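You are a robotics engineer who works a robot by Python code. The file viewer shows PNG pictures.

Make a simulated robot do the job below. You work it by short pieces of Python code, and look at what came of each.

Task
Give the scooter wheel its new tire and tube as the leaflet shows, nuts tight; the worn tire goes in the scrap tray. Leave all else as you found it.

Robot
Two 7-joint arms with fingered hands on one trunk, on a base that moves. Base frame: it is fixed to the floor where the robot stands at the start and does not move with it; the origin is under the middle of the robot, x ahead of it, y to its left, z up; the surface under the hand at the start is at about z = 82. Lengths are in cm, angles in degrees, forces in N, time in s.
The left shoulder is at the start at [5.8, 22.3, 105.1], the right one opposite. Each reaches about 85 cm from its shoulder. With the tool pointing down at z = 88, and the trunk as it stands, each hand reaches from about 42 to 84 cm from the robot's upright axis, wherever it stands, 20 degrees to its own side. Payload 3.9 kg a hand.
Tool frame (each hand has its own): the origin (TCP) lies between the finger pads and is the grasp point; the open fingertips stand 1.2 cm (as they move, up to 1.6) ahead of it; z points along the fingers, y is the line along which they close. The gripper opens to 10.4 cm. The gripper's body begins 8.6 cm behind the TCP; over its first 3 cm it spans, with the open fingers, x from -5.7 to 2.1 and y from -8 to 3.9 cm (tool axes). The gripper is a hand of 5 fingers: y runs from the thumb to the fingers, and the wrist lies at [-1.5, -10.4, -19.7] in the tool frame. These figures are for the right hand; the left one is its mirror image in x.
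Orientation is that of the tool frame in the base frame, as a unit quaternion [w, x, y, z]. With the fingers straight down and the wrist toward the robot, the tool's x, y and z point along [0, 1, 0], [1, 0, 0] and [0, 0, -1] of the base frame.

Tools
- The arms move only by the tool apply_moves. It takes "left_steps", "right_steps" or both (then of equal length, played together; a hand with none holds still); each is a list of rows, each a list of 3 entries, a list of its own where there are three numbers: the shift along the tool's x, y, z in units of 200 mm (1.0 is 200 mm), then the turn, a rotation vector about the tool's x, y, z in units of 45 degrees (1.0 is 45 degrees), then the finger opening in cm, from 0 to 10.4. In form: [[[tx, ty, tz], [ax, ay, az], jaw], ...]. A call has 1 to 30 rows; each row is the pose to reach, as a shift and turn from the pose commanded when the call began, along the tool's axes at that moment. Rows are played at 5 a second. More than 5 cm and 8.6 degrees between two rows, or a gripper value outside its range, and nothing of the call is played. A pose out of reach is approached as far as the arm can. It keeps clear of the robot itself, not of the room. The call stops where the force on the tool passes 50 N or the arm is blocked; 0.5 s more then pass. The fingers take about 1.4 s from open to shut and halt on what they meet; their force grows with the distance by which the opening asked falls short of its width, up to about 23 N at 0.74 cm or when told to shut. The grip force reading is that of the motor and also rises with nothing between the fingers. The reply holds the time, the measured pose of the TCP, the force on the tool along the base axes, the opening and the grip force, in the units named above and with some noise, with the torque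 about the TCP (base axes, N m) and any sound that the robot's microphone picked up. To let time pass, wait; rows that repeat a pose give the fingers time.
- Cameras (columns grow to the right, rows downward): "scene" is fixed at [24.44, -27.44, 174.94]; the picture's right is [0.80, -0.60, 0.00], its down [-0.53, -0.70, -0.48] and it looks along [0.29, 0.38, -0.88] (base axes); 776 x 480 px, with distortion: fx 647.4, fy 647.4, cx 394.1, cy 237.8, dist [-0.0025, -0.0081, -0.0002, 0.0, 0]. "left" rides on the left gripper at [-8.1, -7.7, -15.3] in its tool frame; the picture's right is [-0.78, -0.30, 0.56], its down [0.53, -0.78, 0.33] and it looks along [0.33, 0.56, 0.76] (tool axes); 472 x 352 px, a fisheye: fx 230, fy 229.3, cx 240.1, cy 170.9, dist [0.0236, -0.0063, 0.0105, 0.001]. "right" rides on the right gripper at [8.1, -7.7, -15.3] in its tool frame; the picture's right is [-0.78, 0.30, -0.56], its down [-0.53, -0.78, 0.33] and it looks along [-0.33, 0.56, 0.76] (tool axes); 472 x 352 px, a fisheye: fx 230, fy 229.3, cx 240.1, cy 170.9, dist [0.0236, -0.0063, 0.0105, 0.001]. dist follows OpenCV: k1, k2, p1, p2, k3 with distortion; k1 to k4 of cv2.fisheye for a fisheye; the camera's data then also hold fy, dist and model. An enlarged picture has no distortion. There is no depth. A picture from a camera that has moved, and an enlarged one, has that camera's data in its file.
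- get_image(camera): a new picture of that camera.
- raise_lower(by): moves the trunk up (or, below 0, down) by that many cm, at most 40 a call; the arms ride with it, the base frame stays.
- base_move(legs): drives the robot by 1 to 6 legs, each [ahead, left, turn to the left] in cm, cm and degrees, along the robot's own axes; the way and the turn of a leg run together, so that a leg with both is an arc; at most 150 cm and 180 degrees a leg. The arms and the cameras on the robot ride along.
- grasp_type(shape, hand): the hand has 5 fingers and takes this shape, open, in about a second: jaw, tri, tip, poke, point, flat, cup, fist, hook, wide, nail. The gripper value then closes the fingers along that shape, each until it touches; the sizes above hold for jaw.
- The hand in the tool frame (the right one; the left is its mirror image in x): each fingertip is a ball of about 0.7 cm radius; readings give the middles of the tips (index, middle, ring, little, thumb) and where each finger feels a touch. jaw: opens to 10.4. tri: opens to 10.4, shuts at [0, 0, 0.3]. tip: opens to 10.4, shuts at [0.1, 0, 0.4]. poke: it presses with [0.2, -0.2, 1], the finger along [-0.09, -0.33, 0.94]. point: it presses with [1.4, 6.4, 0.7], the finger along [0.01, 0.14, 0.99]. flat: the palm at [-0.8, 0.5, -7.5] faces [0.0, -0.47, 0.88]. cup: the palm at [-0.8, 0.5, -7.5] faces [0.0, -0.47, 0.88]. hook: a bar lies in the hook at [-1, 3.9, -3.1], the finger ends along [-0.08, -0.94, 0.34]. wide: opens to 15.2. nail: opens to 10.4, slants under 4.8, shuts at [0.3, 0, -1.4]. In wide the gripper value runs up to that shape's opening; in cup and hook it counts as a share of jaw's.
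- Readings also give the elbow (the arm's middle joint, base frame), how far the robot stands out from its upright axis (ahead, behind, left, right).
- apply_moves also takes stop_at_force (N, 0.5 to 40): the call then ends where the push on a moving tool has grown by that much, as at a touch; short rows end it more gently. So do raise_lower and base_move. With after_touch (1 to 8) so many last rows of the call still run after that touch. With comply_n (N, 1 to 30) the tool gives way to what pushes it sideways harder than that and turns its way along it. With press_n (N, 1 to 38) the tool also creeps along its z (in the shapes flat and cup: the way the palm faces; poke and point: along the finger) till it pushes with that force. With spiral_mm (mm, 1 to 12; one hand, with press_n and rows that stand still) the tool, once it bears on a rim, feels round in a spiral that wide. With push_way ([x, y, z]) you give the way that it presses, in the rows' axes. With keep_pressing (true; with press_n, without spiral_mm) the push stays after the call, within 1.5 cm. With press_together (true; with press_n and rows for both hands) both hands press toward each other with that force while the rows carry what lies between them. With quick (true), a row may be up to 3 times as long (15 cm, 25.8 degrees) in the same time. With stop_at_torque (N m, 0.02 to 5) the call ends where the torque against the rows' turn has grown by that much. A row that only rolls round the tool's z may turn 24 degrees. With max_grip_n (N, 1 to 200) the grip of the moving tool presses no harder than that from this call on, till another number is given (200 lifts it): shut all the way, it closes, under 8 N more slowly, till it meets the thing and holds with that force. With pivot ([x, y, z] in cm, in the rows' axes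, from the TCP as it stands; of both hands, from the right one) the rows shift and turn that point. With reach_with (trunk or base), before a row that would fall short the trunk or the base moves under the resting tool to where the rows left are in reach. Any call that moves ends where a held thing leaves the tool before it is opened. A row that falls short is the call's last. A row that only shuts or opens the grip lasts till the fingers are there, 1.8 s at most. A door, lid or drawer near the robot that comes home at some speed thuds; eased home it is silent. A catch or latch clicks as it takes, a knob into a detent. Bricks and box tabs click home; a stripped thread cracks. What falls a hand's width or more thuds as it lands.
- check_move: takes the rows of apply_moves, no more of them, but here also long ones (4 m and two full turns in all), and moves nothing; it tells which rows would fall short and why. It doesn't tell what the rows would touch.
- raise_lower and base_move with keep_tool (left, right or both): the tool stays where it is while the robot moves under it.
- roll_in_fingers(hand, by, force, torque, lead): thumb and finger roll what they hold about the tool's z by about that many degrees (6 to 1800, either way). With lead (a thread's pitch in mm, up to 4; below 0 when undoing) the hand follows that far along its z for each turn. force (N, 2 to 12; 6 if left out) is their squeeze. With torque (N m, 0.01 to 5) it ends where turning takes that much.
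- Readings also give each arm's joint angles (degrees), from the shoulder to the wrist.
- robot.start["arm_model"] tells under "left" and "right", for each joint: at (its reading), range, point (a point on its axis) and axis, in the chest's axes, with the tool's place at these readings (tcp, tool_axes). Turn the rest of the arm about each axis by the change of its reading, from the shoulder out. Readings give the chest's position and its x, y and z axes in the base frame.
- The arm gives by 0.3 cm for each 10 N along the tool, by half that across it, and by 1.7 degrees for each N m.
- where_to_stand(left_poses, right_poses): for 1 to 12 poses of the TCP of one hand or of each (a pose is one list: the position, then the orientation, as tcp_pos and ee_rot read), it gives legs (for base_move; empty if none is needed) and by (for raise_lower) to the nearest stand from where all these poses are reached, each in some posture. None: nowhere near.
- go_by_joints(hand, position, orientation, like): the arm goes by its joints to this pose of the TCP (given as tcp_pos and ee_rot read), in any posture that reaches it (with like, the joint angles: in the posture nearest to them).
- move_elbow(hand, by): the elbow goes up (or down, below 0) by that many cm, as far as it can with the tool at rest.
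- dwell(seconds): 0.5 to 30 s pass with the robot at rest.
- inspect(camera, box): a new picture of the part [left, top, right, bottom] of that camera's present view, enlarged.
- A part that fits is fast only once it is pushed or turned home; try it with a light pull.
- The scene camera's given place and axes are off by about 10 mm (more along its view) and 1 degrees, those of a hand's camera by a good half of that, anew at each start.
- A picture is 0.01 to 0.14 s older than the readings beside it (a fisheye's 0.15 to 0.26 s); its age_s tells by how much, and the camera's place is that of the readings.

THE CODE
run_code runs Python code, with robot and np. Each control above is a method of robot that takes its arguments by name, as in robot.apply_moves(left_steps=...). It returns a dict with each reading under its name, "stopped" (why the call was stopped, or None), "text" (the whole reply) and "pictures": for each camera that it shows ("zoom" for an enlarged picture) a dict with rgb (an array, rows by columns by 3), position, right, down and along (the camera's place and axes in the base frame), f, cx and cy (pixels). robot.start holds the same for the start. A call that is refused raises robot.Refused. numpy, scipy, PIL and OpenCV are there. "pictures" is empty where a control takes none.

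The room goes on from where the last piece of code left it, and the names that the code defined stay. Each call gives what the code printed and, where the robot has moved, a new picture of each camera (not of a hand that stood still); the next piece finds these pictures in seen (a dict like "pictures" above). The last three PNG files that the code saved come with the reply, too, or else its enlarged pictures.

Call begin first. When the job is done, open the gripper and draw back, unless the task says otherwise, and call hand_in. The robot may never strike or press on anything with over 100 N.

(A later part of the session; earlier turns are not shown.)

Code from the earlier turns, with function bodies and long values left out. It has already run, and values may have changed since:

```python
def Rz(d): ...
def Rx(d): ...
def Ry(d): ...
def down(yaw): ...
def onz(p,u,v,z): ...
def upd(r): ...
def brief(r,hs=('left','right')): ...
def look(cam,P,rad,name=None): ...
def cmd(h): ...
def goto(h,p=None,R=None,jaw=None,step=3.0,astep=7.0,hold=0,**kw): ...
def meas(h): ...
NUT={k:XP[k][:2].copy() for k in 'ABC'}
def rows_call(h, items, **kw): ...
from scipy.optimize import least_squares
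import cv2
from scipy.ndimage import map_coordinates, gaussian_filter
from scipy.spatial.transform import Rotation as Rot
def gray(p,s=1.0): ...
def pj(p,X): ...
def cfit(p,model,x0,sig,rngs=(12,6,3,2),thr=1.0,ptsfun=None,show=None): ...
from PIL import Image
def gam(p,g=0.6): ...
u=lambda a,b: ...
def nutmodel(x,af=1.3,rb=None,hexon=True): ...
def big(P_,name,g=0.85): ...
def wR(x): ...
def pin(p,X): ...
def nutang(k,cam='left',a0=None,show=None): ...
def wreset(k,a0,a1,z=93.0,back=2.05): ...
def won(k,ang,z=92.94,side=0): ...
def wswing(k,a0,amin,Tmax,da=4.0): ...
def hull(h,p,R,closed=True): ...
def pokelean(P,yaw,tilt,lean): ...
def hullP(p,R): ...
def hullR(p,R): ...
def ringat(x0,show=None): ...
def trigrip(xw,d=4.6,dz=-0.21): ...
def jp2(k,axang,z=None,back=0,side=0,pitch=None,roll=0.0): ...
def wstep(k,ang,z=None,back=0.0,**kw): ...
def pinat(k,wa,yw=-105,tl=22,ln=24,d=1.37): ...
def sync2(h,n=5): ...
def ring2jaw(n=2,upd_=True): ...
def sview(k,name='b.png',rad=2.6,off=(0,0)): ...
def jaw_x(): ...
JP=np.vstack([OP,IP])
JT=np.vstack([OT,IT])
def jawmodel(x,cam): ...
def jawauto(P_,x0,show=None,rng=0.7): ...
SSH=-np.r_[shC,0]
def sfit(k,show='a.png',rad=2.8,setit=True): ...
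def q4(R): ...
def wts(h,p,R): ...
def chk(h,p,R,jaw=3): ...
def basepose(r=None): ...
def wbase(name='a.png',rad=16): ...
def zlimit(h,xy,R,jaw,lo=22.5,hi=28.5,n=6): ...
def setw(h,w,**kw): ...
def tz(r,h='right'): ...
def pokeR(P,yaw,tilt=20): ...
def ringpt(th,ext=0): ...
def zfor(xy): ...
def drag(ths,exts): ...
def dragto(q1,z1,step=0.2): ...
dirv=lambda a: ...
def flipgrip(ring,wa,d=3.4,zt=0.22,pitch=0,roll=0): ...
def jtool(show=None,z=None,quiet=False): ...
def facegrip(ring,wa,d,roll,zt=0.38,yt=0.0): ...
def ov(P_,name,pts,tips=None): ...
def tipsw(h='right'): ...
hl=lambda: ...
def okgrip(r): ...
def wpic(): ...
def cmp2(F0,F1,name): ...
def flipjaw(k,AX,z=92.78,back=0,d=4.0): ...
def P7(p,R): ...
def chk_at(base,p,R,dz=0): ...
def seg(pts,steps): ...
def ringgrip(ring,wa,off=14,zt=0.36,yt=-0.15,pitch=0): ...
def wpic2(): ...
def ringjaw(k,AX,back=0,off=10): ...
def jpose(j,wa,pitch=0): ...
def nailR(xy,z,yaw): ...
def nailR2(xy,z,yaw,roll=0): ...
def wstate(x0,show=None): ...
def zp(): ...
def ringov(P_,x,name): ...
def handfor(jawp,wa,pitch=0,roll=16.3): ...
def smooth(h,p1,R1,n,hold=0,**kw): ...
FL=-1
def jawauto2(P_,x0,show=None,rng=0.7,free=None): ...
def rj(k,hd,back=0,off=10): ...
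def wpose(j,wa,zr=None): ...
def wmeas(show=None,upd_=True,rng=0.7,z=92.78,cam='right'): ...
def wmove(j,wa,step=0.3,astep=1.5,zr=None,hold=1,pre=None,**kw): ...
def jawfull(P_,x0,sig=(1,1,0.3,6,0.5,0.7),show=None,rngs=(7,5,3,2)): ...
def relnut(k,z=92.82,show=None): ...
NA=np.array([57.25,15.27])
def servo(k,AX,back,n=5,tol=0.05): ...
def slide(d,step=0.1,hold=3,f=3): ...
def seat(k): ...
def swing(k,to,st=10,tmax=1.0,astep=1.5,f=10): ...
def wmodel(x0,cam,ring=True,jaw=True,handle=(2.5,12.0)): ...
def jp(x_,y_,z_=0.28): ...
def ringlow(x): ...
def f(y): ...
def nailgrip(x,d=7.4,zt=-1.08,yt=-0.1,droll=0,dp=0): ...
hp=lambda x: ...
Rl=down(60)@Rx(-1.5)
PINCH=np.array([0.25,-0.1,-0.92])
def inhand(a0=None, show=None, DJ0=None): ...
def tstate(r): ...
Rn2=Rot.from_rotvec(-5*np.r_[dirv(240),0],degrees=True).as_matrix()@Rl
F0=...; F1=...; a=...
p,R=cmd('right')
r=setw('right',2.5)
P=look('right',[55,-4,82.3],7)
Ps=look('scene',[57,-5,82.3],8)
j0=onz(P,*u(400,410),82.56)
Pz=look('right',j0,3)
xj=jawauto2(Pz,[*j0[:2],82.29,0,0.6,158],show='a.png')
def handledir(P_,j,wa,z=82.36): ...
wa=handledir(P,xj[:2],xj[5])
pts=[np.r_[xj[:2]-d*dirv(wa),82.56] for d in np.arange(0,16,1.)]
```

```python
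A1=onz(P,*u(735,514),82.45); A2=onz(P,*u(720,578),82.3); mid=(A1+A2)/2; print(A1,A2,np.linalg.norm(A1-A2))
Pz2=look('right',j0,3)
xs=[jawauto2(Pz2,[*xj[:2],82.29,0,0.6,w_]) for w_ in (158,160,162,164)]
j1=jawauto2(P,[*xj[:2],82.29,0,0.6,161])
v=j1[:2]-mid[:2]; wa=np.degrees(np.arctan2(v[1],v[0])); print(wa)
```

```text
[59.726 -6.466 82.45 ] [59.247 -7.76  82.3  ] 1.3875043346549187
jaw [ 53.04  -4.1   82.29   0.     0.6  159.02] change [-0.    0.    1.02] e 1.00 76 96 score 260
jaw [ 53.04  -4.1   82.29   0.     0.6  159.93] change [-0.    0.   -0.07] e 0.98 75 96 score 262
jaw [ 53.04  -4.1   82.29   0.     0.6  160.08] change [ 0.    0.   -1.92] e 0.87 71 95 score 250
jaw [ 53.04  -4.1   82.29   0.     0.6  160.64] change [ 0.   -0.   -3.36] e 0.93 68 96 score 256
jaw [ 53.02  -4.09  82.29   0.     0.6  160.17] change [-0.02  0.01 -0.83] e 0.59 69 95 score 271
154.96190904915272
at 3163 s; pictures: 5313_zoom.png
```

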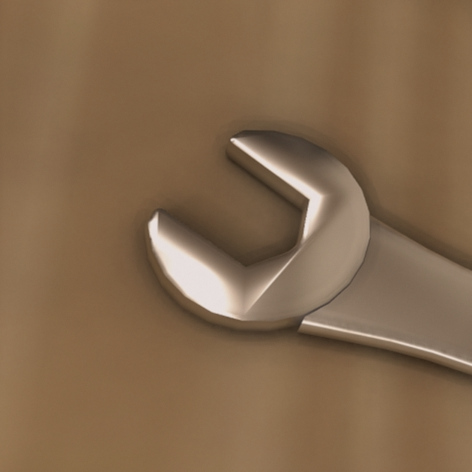

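```python
wa=156; c=mid[:2]+(7.42-(xj[:2]-mid[:2])@dirv(wa))*dirv(wa+180); print(c)
r=goto('right',*nailR2(c,84.0,wa-90,-1.5),jaw=2.5,step=0.5,astep=2,hold=1)
r=goto('right',*nailR2(c,83.1,wa-90,-1.5),step=0.3,hold=2,stop_at_force=4)
P=look('right',np.r_[c+3*dirv(wa),82.4],6); big(P,'b.png')
xj=jawauto2(P,[*xj[:2],82.29,0,0.6,159]); p_,R_=meas('right'); print('jaw in tool',R_.T@(xj[:3]-p_))
p,R=cmd('right')
r=rows_call('right',[(p,R,2.5)]*9,press_n=3); tstate(r); sync2('right',3); p,R=cmd('right')
r=rows_call('right',[(p,R,0.0)]*8,press_n=3,max_grip_n=5); tstate(r); sync2('right',3); p,R=cmd('right')
a,jc,Rwt=inhand([0,0,0,7.5,0,-0.2])
r=goto('right',p+[0,0,1.5],R,step=0.3,hold=2); tstate(r)
r=upd(robot.dwell(seconds=3)); tstate(r)
a,jc,Rwt=inhand([-16,2,a[2],7.5,0,0],'a.png')
```

```text
[59.763 -7.236]
jaw [ 52.96  -4.26  82.29   0.     0.6  158.98] change [-0.07 -0.16 -0.02] e 0.86 80 97 score 274
jaw in tool [ 7.63  -0.064 -0.717]
w 2.53 gf 0.1 [None, None, None, None, [0.02, -2.25, -0.75]] [-0.17, -0.58, 2.11] None
w 0.82 gf 5.1 [[0.4, 0.5, -1.13], None, None, None, [0.27, -0.72, -1.16]] [0.07, -0.17, 2.97] None
inhand [-6.26  6.6  -3.14  7.43  0.02 -0.19] jaw in tool [ 7.62  0.32 -0.25] e 0.66 83 97  jaw base [53.2  -3.82 81.57]
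w 0.72 gf 4.9 [[0.37, 0.37, -1.16], None, None, None, [0.34, -0.74, -0.84]] [0.37, 0.1, -0.64] None
w 0.72 gf 4.3 [[0.35, 0.39, -1.22], None, None, None, [0.37, -0.81, -0.81]] [0.15, -0.05, -0.69] None
inhand [-23.5    3.96   0.41   7.42   0.    -0.01] jaw in tool [ 7.66 -0.15 -0.42] e 0.58 74 91  jaw base [53.04 -4.42 82.96]
at 3174 s; pictures: scene, right, b.png, a.png
```

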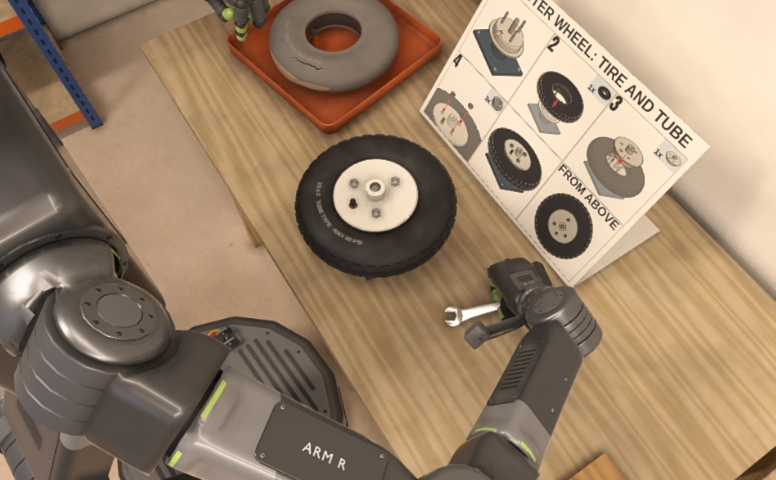

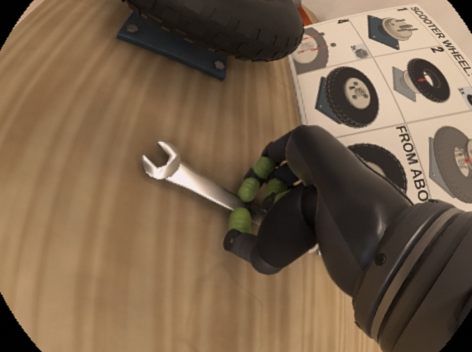

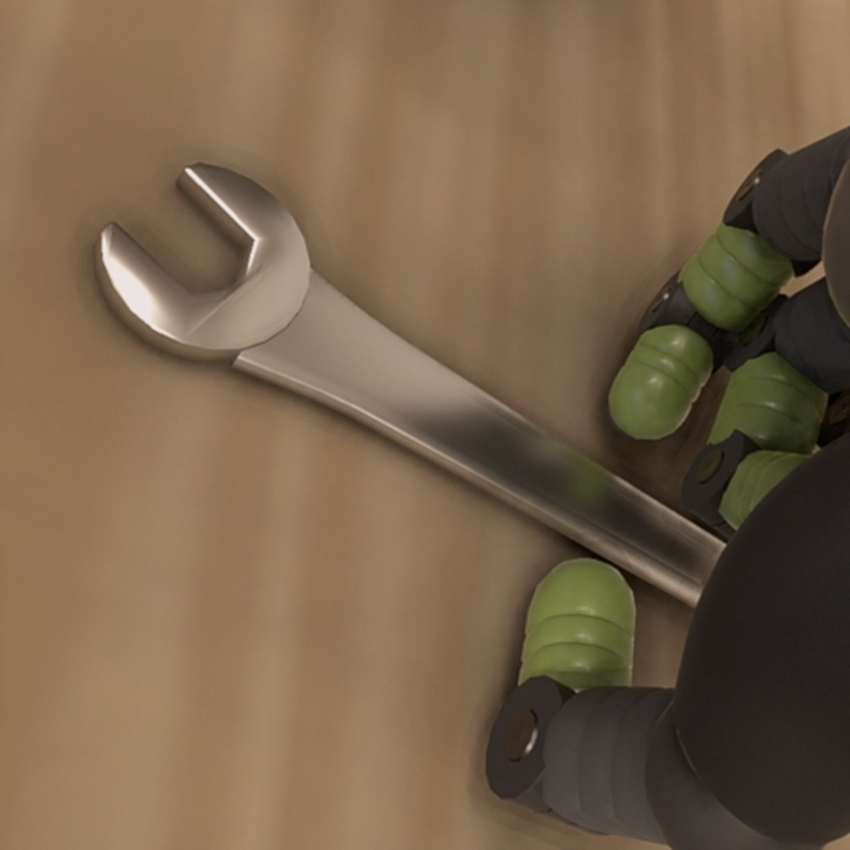

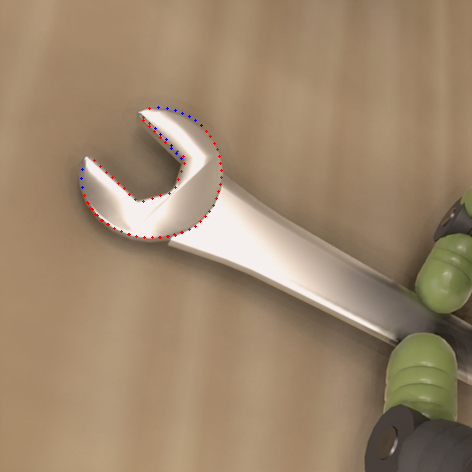

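```python
def rect(P_,c,ang,z,half=2.2,n=880):
    gx_,gy_=np.meshgrid(np.linspace(-half,half,n),np.linspace(half,-half,n))
    X=np.stack([gx_,gy_,0*gx_],-1)@Rz(ang).T+np.r_[c,z]; uv=pin(P_,X).astype(np.float32)
    return cv2.remap(gam(P_,0.8),uv[...,0],uv[...,1],cv2.INTER_CUBIC)
im=rect(Pz2,[53.04,-4.1],142,82.57); im=np.ascontiguousarray(im)
for q in JP*[1,FL,1]: cv2.circle(im,(int(440+q[0]*200),int(440-q[1]*200)),2,(255,0,0),-1)
for k_ in range(-2,3):
    cv2.line(im,(440+k_*200,0),(440+k_*200,12),(0,0,255),1); cv2.line(im,(0,440+k_*200),(12,440+k_*200),(0,0,255),1)
Image.fromarray(im).save('a.png')
```

```text
at 3174 s; pictures: a.png
```

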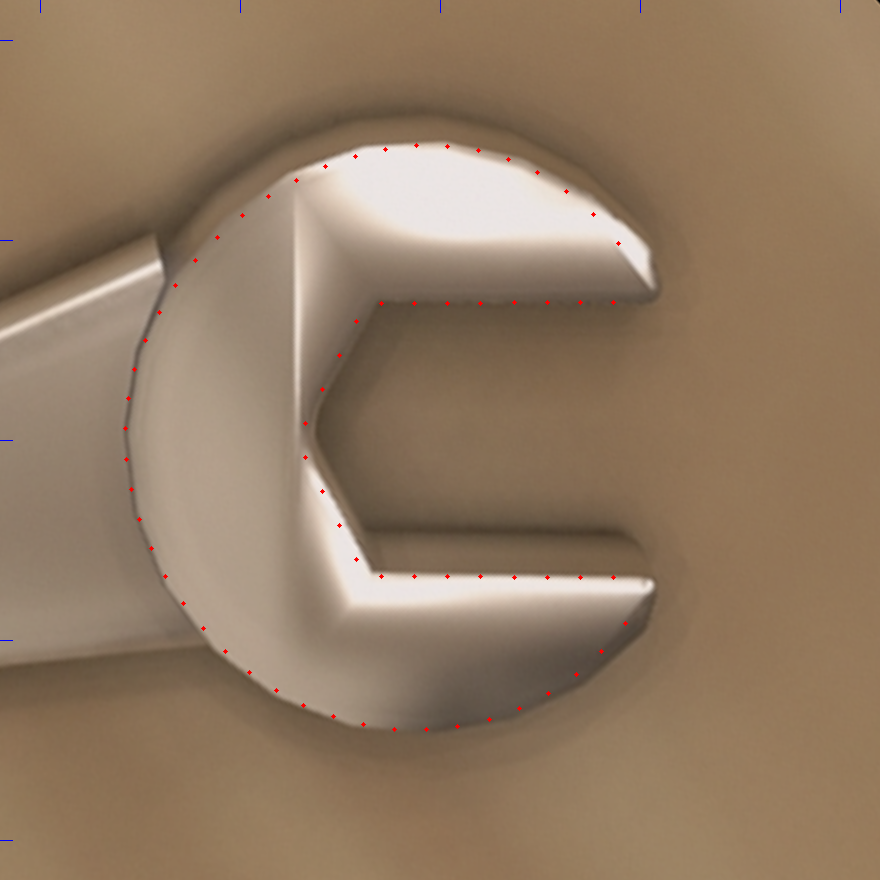

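```python
JT0=JT*[1,-1,1]; JP0=JP*[1,-1,1]
JP0=JP0.copy(); JP0[52:60,0]+=np.array([0.02,0.03,0.04,0.045,0.045,0.04,0.03,0.02])
def topmodel(x):   # x: jaw centre xyz, roll, pitch, wa
    m=np.array([1,-FL,1.]); Rj=wR(x)@Rz(15*FL); return (JP0*m+[0,0,.28])@Rj.T+x[:3],(JT0*m)@Rj.T,np.zeros(len(JP0))
def edges(P_,X,T,rg,thr=0.6):
    g=gray(P_); H_,W_=g.shape; uv=pj(P_,X); t=pj(P_,X+0.01*T)-uv; t/=np.linalg.norm(t,axis=1)[:,None]; n=np.stack([-t[:,1],t[:,0]],1); ss=np.arange(-rg,rg+.01,0.25); S_=uv[:,None]+ss[None,:,None]*n[:,None]
    sm=lambda o:sum(map_coordinates(g,[S_[...,1]+o*n[:,1:2]+k*t[:,1:2],S_[...,0]+o*n[:,0:1]+k*t[:,0:1]],order=1,mode='nearest') for k in (-2,0,2))/3
    d=np.abs(sm(.75)-sm(-.75))/1.5; j=d.argmax(1); ok=(d.max(1)>thr)&(j>0)&(j<len(ss)-1); return uv+ss[j][:,None]*n,n,ok
def shiftsearch(P_,X,T,rng):
    g=gray(P_); gy,gx=np.gradient(gaussian_filter(g,0.8)); uv=pj(P_,X); t=pj(P_,X+.01*T)-uv; t/=np.linalg.norm(t,axis=1)[:,None]
    sc=P_['f']/np.linalg.norm(X.mean(0)-P_['position']); R_=int(rng*sc); d=np.arange(-R_,R_+1,1.); D_=np.stack(np.meshgrid(d,d),-1).reshape(-1,1,2)
    i=np.clip(np.round(uv+D_).astype(int),0,np.array(g.shape[::-1])-1); v=np.minimum(np.abs(-t[:,1]*gx[i[...,1],i[...,0]]+t[:,0]*gy[i[...,1],i[...,0]]),4).sum(1); return D_[v.argmax(),0],v.max()
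def shifted(P_,d): q=dict(P_); q['cx']=P_['cx']+d[0]; q['cy']=P_['cy']+d[1]; return q
def multifit(Ps_,x0,sig,rng=0.8,show=None):
    x0=np.array(x0,float); X,T,_=topmodel(x0); ob=[]
    for P_ in Ps_:
        d,v=shiftsearch(P_,X,T,rng); tg,n,ok=edges(shifted(P_,d),X,T,3); ob.append((P_,tg,n,ok))
    x=x0.copy()
    for rg in (4,3,2,2,None):
        f=lambda y:np.r_[np.concatenate([((pj(P_,topmodel(y)[0])-tg)*n).sum(1)[ok] for P_,tg,n,ok in ob]),(y-x0)/np.array(sig)]
        x=least_squares(f,x,loss='soft_l1',f_scale=0.7).x
        if rg: X,T,_=topmodel(x); ob=[(P_,*edges(P_,X,T,rg)) for P_ in Ps_]
    print('multi',x.round(2),['e %.2f n %d'%(np.median(np.abs(((pj(P_,topmodel(x)[0])-tg)*n).sum(1)[ok])),ok.sum()) for P_,tg,n,ok in ob])
    if show:
        ims=[]
        for P_ in Ps_:
            im=np.ascontiguousarray(cv2.resize(gam(P_,0.8),None,fx=1.5,fy=1.5,interpolation=cv2.INTER_CUBIC))
            for q in (pj(P_,topmodel(x)[0])+.5)*1.5-.5: cv2.circle(im,(int(round(q[0])),int(round(q[1]))),1,(255,0,0),-1)
            w_=im.shape[1]; ims.append(im[:708,(w_-708)//2:(w_-708)//2+708])
        Image.fromarray(np.hstack(ims)).save(show)
    return x
p,R=cmd('right'); r=rows_call('right',[(p,R,0)]*6,max_grip_n=8); tstate(r)
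NG={'jc':np.array([7.68,-0.15,-1.0]),'R':np.diag([1.,-1,-1])@Ry(-0.5)@Rx(-16)}
def npose(j,wa,pitch=5,roll=0):
    R_=Rz(wa)@Ry(pitch)@Rx(roll)@NG['R'].T; return np.array(j)-R_@NG['jc'],R_
def nnow():
    p_,R_=cmd('right'); Rw_=R_@NG['R']; e=Rot.from_matrix(Rw_).as_euler('ZYX',degrees=True); return np.r_[p_+R_@NG['jc'],e[2],e[1],e[0]]
F0=wpic()
r=smooth('right',p+[0,-1,13],R,22); tstate(r)
F1=wpic(); cmp2(F0,F1,'a.png')
x0=nnow(); print(x0)
Pr=look('right',x0[:3],2.6); Ps=look('scene',x0[:3],2.6); Pl=look('left',x0[:3],2.6)
x=multifit([Pr],x0,[.1,.3,.05,10,1,1.5],show='b.png'); x=multifit([Pr,Pl],x0,[.5,.5,.5,10,1,1.5],show='c.png')
```

```text
w 0.61 gf 7.9 [[0.33, 0.46, -1.06], None, None, None, [0.3, -0.77, -0.76]] [-0.22, -0.04, -0.67] None
w 0.6 gf 8.2 [[0.24, 0.42, -1.07], None, None, None, [0.32, -0.9, -0.81]] None None
[ 52.94   -5.252  96.814 -17.796  -0.816 155.899]
multi [ 52.69  -5.71  96.78 -12.31  -6.63 163.64] ['e 0.55 n 45']
multi [ 52.97  -5.34  95.92 -17.8   -1.1  154.76] ['e 0.93 n 42', 'e 0.74 n 33']
at 3180 s; pictures: scene, right, a.png, b.png, c.png
```

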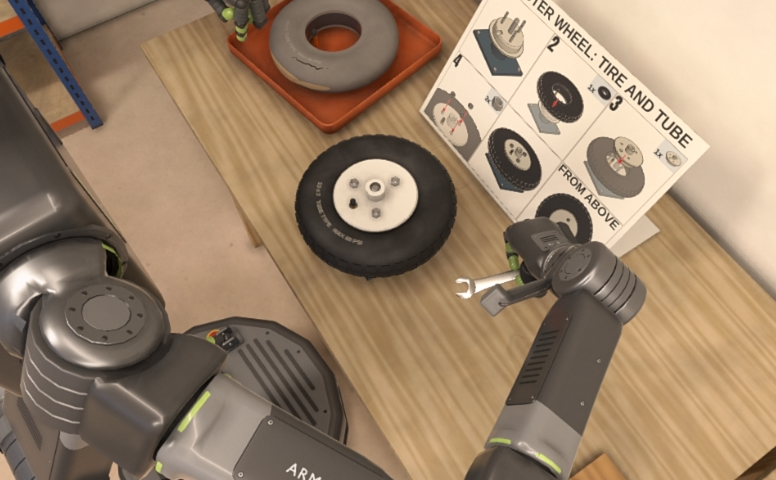

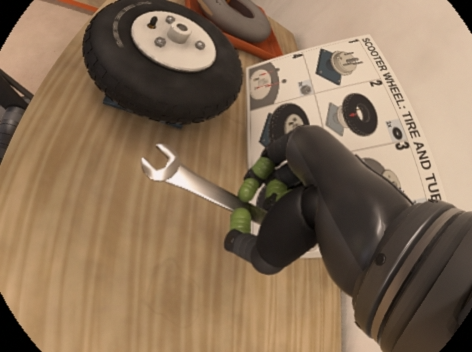

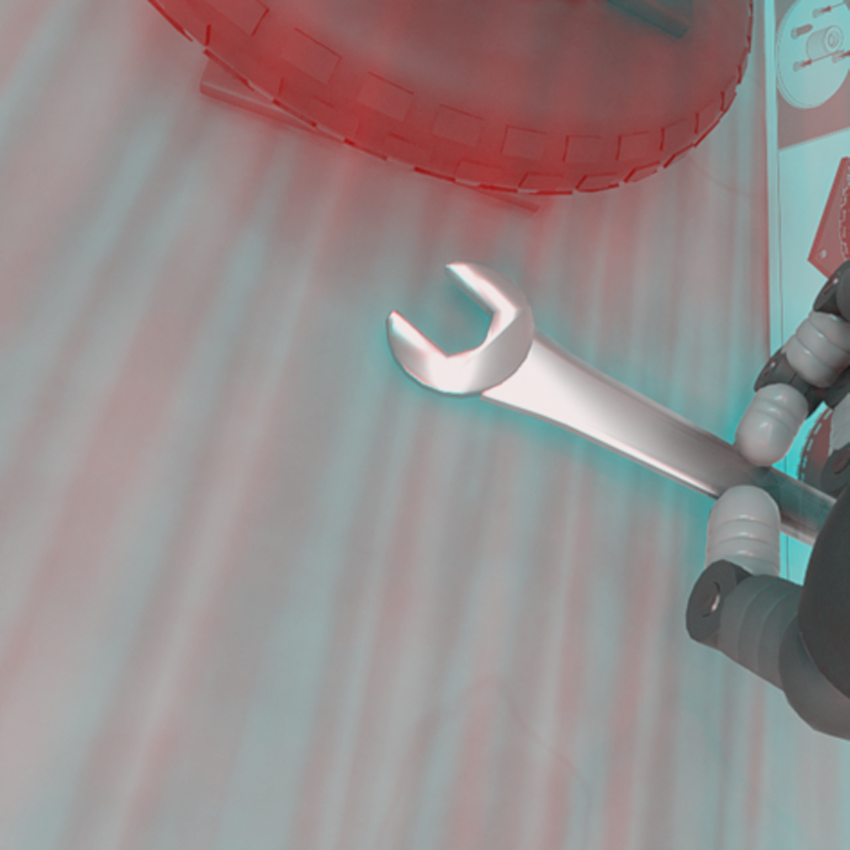

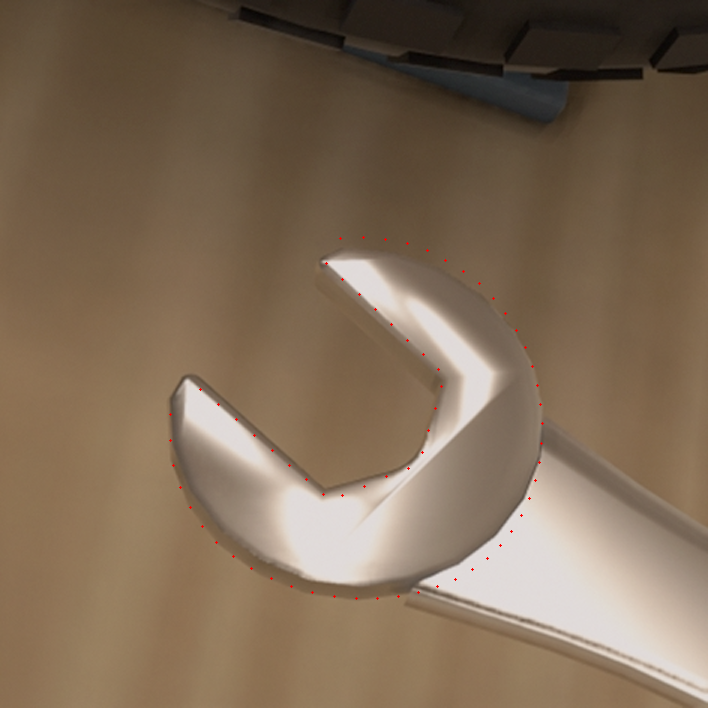

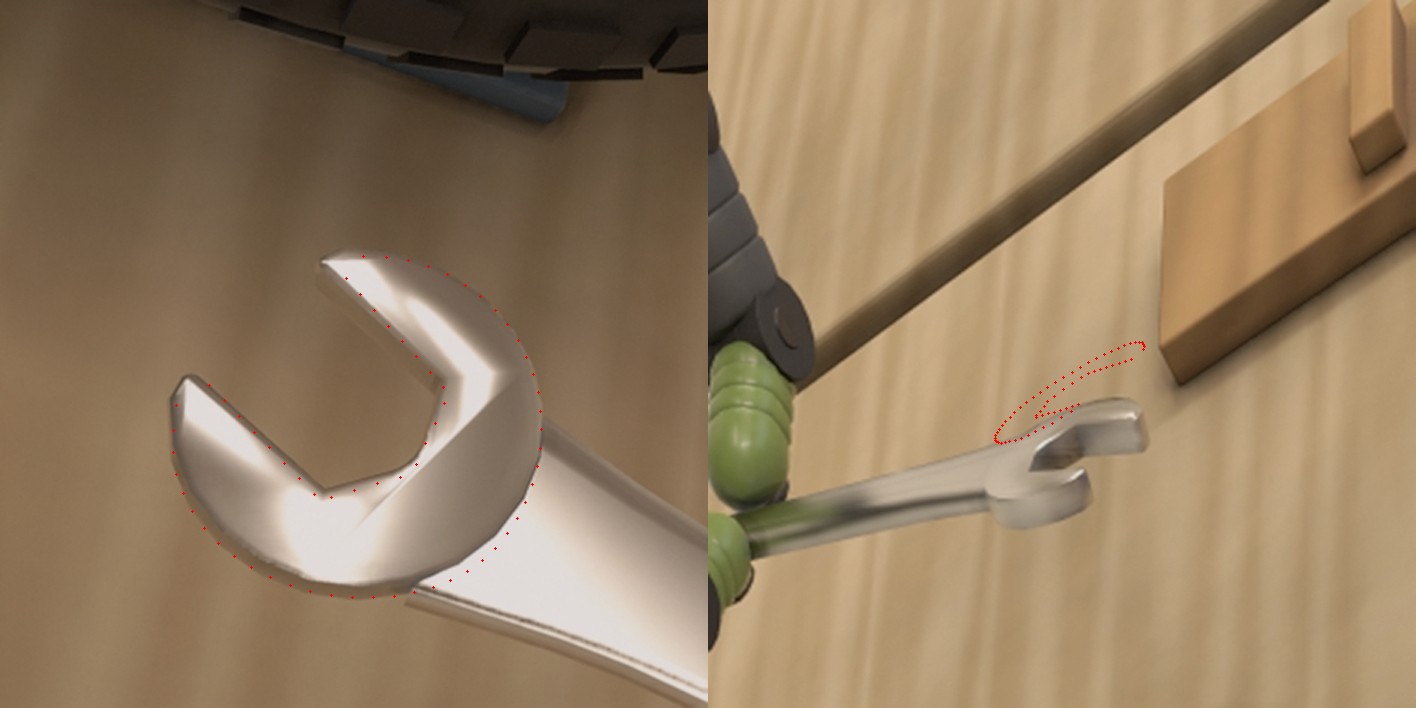

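```python
p,R=cmd('right')
pn,Rn=npose([57.5,17.5,97.5],175,pitch=-3,roll=-8); print(pn,chk('right',pn,Rn,0))
r=smooth('right',p+[0,0,1.5],R,4)
r=smooth('right',pn,Rn,26,hold=2); tstate(r); brief(r,['right'])
x0=nnow(); x0[2]-=1; print(x0)
Pr=look('right',x0[:3],2.2); Pl=look('left',x0[:3],2.2); Ps=look('scene',x0[:3],2.2)
big(Pr,'a.png'); big(Pl,'b.png'); big(Ps,'c.png')
```

```text
[65.101 16.854 96.154] OK
w 0.5 gf 8.2 [[0.35, 0.52, -1.0], None, None, None, [-0.13, -0.73, -0.68]] [-0.1, -0.06, -0.72] None
right pos [65.04 16.94 95.9 ] z [-0.052 -0.138 -0.989] yaw 85.1 F [0.1, -0.5, -1.5] T [0.01, -0.02, -0.03] w 0.5 gf 8.2 J [71.6, 24.2, -75.2, 73.5, 91.9, -70.5, -40.5]
t 3187.6 stopped None ['right_touch: [[0.35, 0.52, -1.0], -, -, -, [-0.13, -0.73, -0.68]]']
[ 57.5  17.5  96.5  -8.   -3.  175. ]
at 3188 s; pictures: scene, right, a.png, b.png, c.png
```

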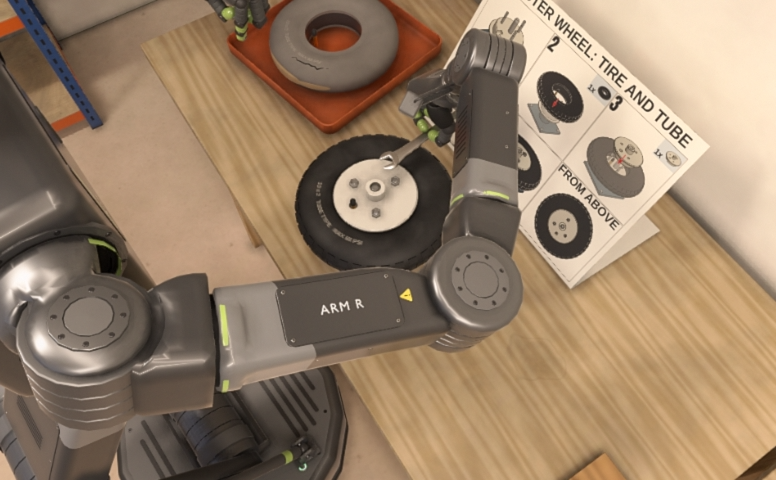

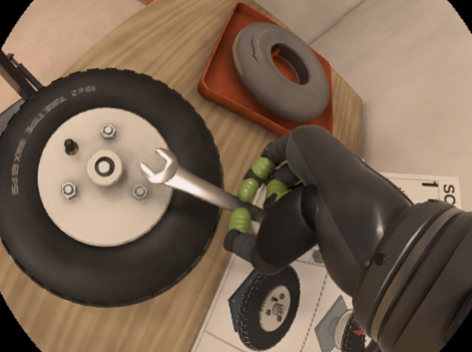

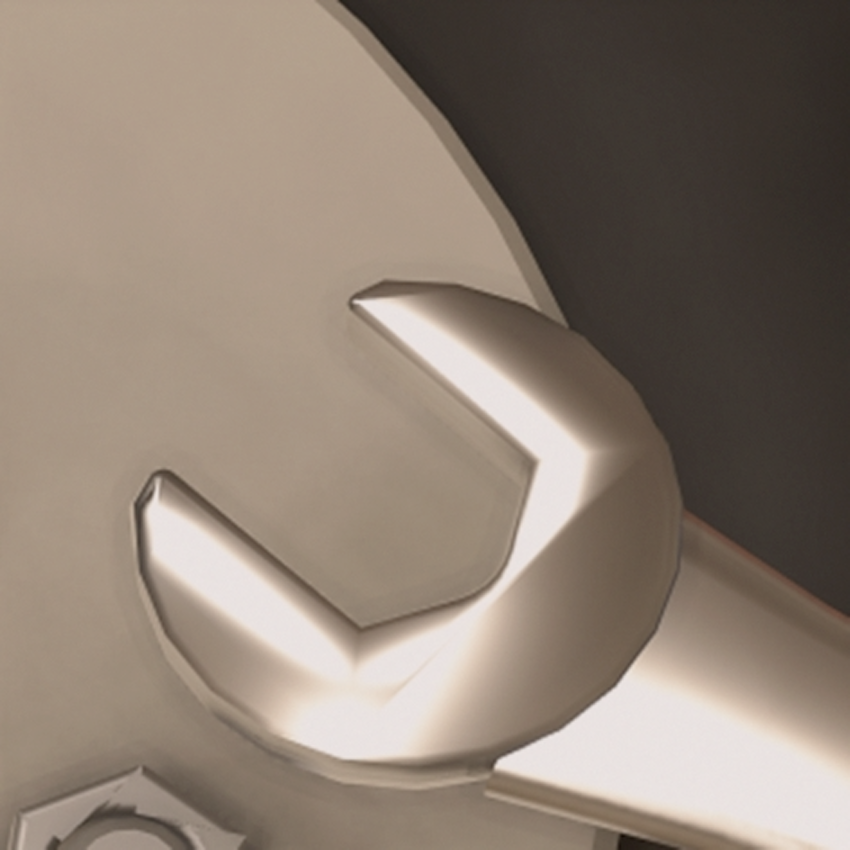

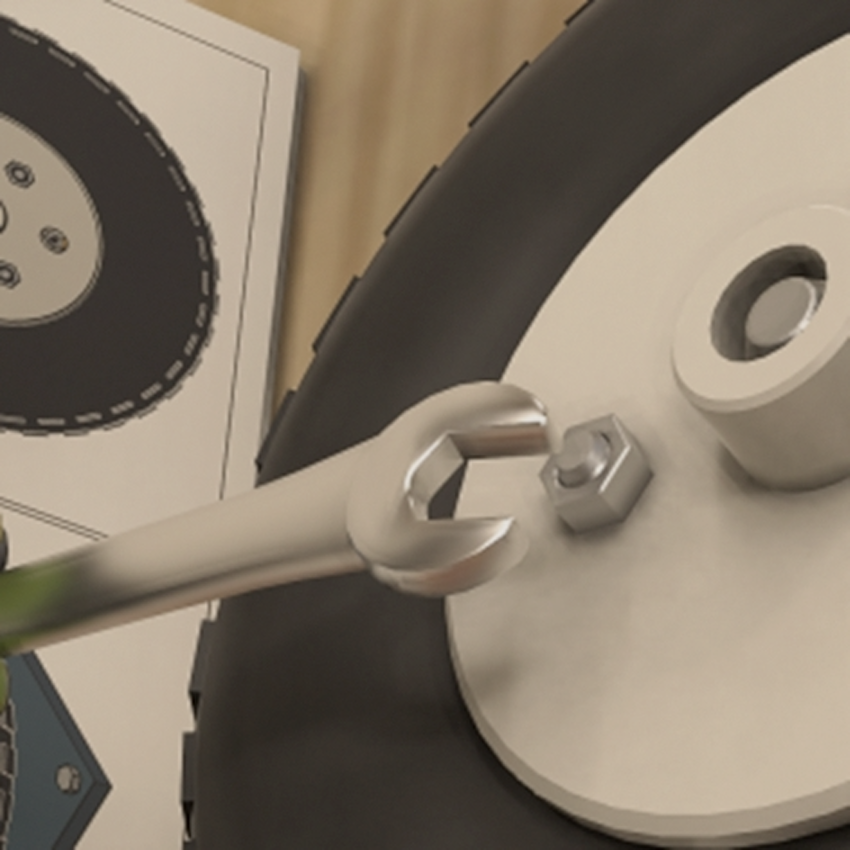

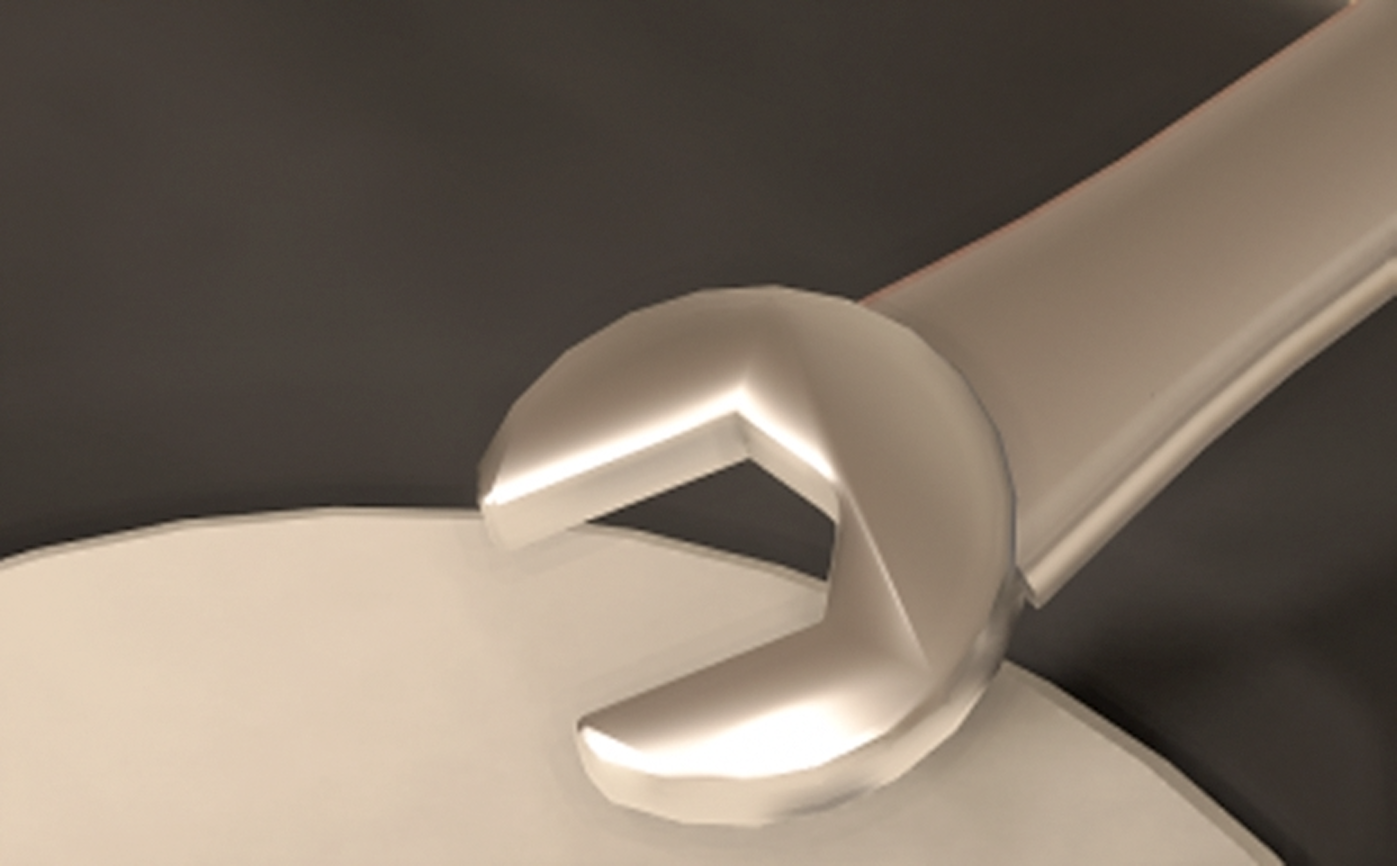

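```python
KP=np.array([[-.32,.68,.28],[-.34,-.67,.28],[-.63,0,.28],[1.06,.73,.28],[1.06,-.71,.28]])
def kfit(obs,x0,osig=0.12):
    def f(y):
        x=y[:6]; X=KP@(wR(x)@Rz(15*FL)).T+x[:3]; e=[]
        for i,(P_,pts) in enumerate(obs):
            d=np.linalg.norm(x[:3]-P_['position'])/P_['f']; uv=np.array([u(*q) for q in pts]); e+=list((((pj(P_,X)-uv)*d+y[6+2*i:8+2*i])/0.02).ravel())
        return np.r_[e,y[6:]/osig]
    s=least_squares(f,np.r_[x0,np.zeros(2*len(obs))],loss='soft_l1'); print(s.x.round(2),'rms',np.sqrt(np.mean(s.fun**2)).round(2)); return s.x[:6]
Ps2=dict(Ps); print(SSH)
obs=[(Pr,[(358,628),(538,462),(500,580),(160,473),(353,303)]),(Pl,[(447,433),(418,519),(405,483),(545,421),(513,519)]),(Ps,[(826,620),(738,412),(836,490),(581,722),(487,500)])]
x=kfit(obs,x0)
p_,R_=sync2('right'); print('in tool',R_.T@(x[:3]-p_),Rot.from_matrix(np.diag([1.,-1,-1])@R_.T@wR(x)).as_euler('ZYX',degrees=True))
F1=wpic(); cmp2(F0,F1,'a.png')
```

```text
[ 0.017  0.058 -0.   ]
[ 57.5   17.26  95.66  -0.73  10.06 177.32   0.02   0.07  -0.     0.44  -0.02   0.02] rms 1.33
in tool [ 7.514 -0.272  0.493] [ 0.726 12.6   -8.916]
at 3188 s; pictures: a.png
```

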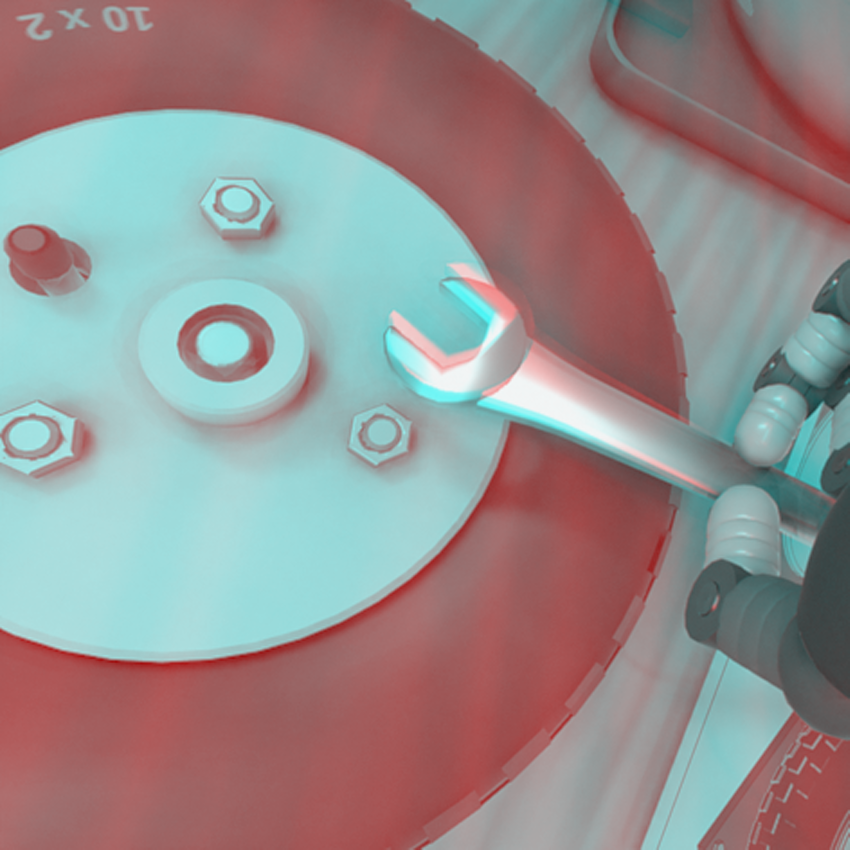

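```python
def setNG(yaw,pitch,roll,dj=7.42,pn=PINCH):
    Rw_=np.diag([1.,-1,-1])@Rz(yaw)@Ry(pitch)@Rx(roll); NG.update(R=Rw_,jc=np.array(pn)+Rw_@[dj,0,0]); print('NG',NG['jc'])
setNG(0.9,8,-9)
AX=227.9; J0=NA-2.5*dirv(AX)
pn,Rn=npose([*J0,95.2],AX+15,pitch=4.5); print(pn,chk('right',pn,Rn,0),chk('right',pn-[0,0,2.4],Rn,0))
r=smooth('right',pn,Rn,24,hold=1); tstate(r)
r=goto('right',pn-[0,0,1.4],Rn,step=0.25,hold=2,stop_at_force=4); tstate(r); brief(r,['right'])
x0=nnow(); x0[2]-=0.55; print(x0)
Pr=look('right',[*(NA-1.4*dirv(AX)),93],3); Pl=look('left',[*(NA-3*dirv(AX)),93],4.5); Ps=look('scene',[*(NA-1.4*dirv(AX)),93],3)
big(Pr,'a.png'); big(Pl,'b.png'); big(Ps,'c.png')
```

```text
NG [ 7.597 -0.215  0.113]
[62.432 23.86  94.845] OK OK
w 0.5 gf 7.8 [[0.35, 0.51, -1.06], None, None, None, [0.06, -0.83, -0.72]] None None
w 0.47 gf 8.1 [[0.43, 0.39, -0.97], None, None, None, [0.09, -0.8, -0.86]] [-0.2, -0.03, -0.49] None
right pos [62.49 23.82 93.42] z [ 0.106 -0.127 -0.986] yaw 151.6 F [-0.1, 0.2, -2.2] T [0.02, -0.01, 0.03] w 0.47 gf 8.1 J [76.9, -2.2, -86.3, 41.1, 104.0, -94.5, -107.0]
t 3194.8 stopped None ['right_touch: [[0.43, 0.39, -0.97], -, -, -, [0.09, -0.8, -0.86]]']
[  58.926   17.125   93.25     0.       4.5   -117.1  ]
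at 3195 s; pictures: scene, right, a.png, b.png, c.png
```

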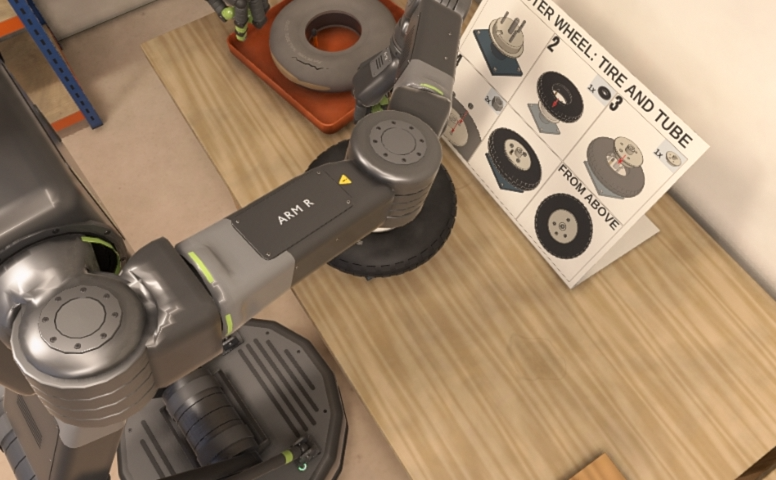

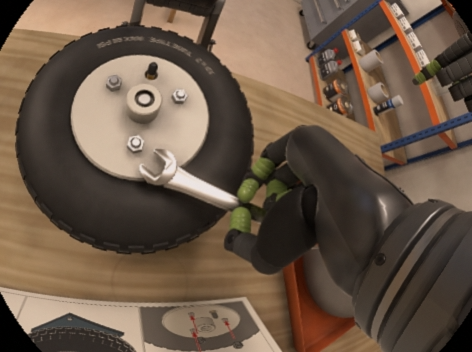

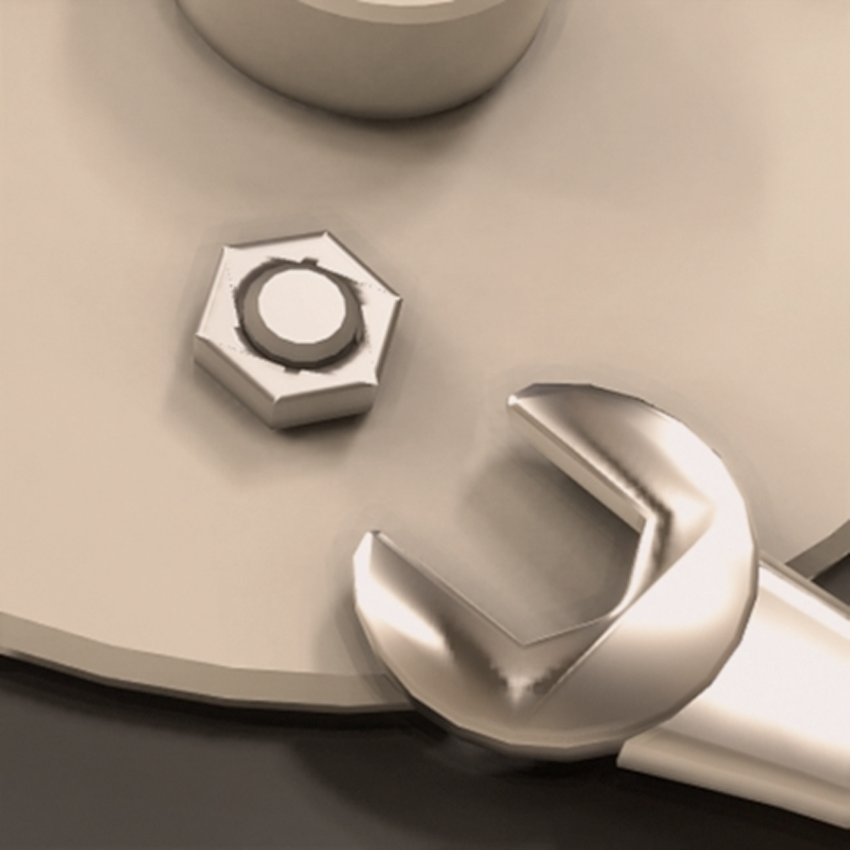

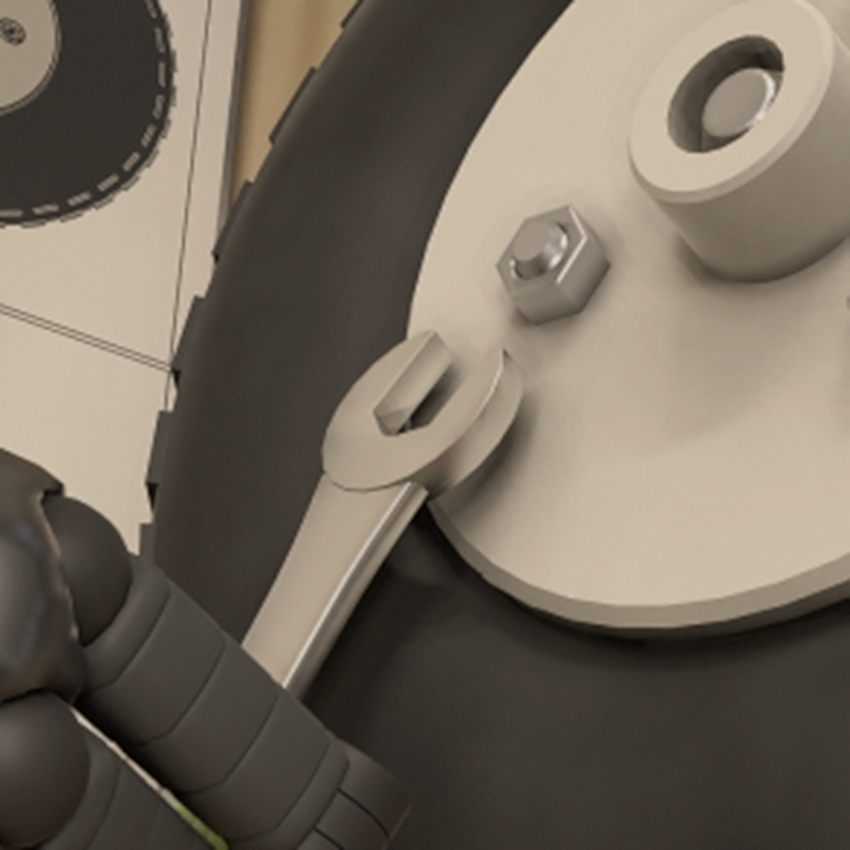

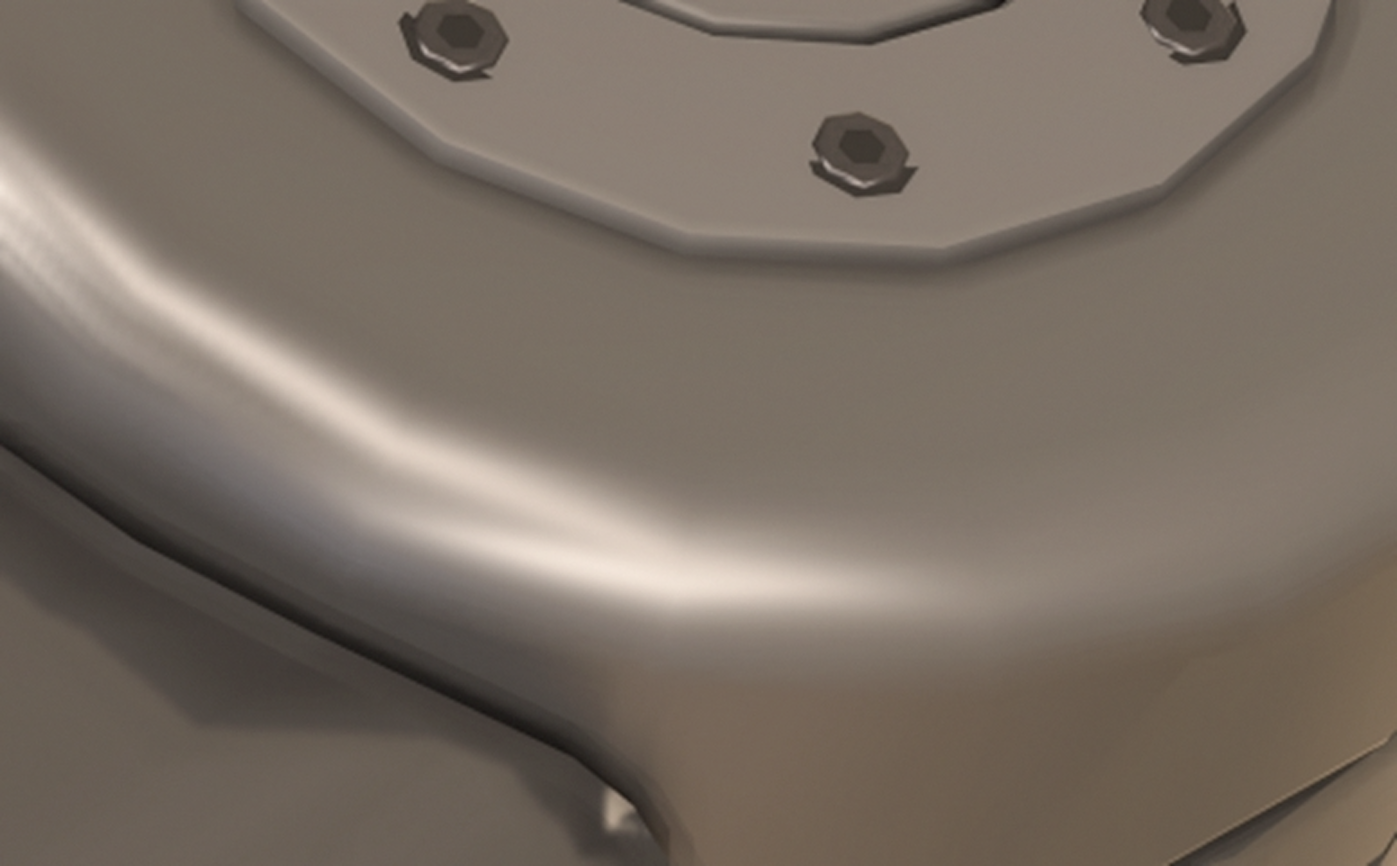

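```python
pn,Rn=npose([*J0,92.87],AX+15,pitch=4.5)
r=goto('right',pn,Rn,step=0.15,hold=3,stop_at_force=4); tstate(r)
def njaw(k,z=92.87,show=None,sig=(1,1,0.03,3,1,2)):
    # jaw relative to nut k, both from one right picture
    x0=nnow(); x0[2]=z; mid_=(x0[:2]+np.array(NUT[k][:2]))/2
    P_=look('right',[*mid_,93],2.9); g=gray(P_); gy,gx=np.gradient(g); best=[]
    ds=np.arange(-.3,.301,.02); D=np.stack([*np.meshgrid(ds,ds),np.zeros((len(ds),len(ds)))],-1).reshape(-1,1,3)
    for a in np.arange(0,60,3.):
        X,T,_=nutmodel(np.array([*NUT[k][:2],93.13,0,0,a])); X=X[:36];T=T[:36]
        uv=pin(P_,X+D); t=pin(P_,X+D+.01*T)-uv; t/=np.linalg.norm(t,axis=-1,keepdims=True); i=np.clip(np.round(uv).astype(int),0,np.array(g.shape[::-1])-1)
        v=np.minimum(np.abs(-t[...,1]*gx[i[...,1],i[...,0]]+t[...,0]*gy[i[...,1],i[...,0]]),6).sum(1); j=v.argmax(); best.append((v[j],a,*D[j,0,:2]))
    sc_,a,dx,dy=max(best)
    nm=lambda y:tuple(q[:36] for q in nutmodel(np.r_[y[:2],93.13,0,0,y[2]]))
    y,e,n,N_=cfit(P_,nm,[NUT[k][0]+dx,NUT[k][1]+dy,a],[1,1,20],rngs=(3,2,2),thr=0.5)
    x=multifit([P_],x0,sig,rng=0.6); AX_=x[5]+15*FL; v=y[:2]-x[:2]
    print('   nut %.1f (e %.2f shift %s)  AX %.1f (%.1f)  along %.2f lateral %.2f'%(y[2]%60,e,np.round(y[:2]-NUT[k][:2],2),AX_,AX_%60,v@dirv(AX_),v@dirv(AX_+90)))
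    if show: ov(P_,show,np.vstack([topmodel(x)[0],nm(y)[0]]))
    return x,y,v
x,y,v=njaw('A',show='a.png')
Pl=look('left',[*(NA-3*dirv(AX)),93],4.5); big(Pl,'b.png')
Pr=look('right',cmd('right')[0]+[0,0,0.8],4); big(Pr,'c.png')
```

```text
w 0.22 gf 8.1 [[0.32, 0.43, -1.24], None, None, None, [0.09, -0.77, -0.69]] [-0.45, 0.47, -0.86] None
multi [  59.06   17.     92.87   -1.8     4.75 -118.69] ['e 0.75 n 43']
   nut 48.6 (e 0.50 shift [-0.05 -0.05])  AX -133.7 (46.3)  along 2.56 lateral -0.17
at 3197 s; pictures: scene, right, a.png, b.png, c.png
```

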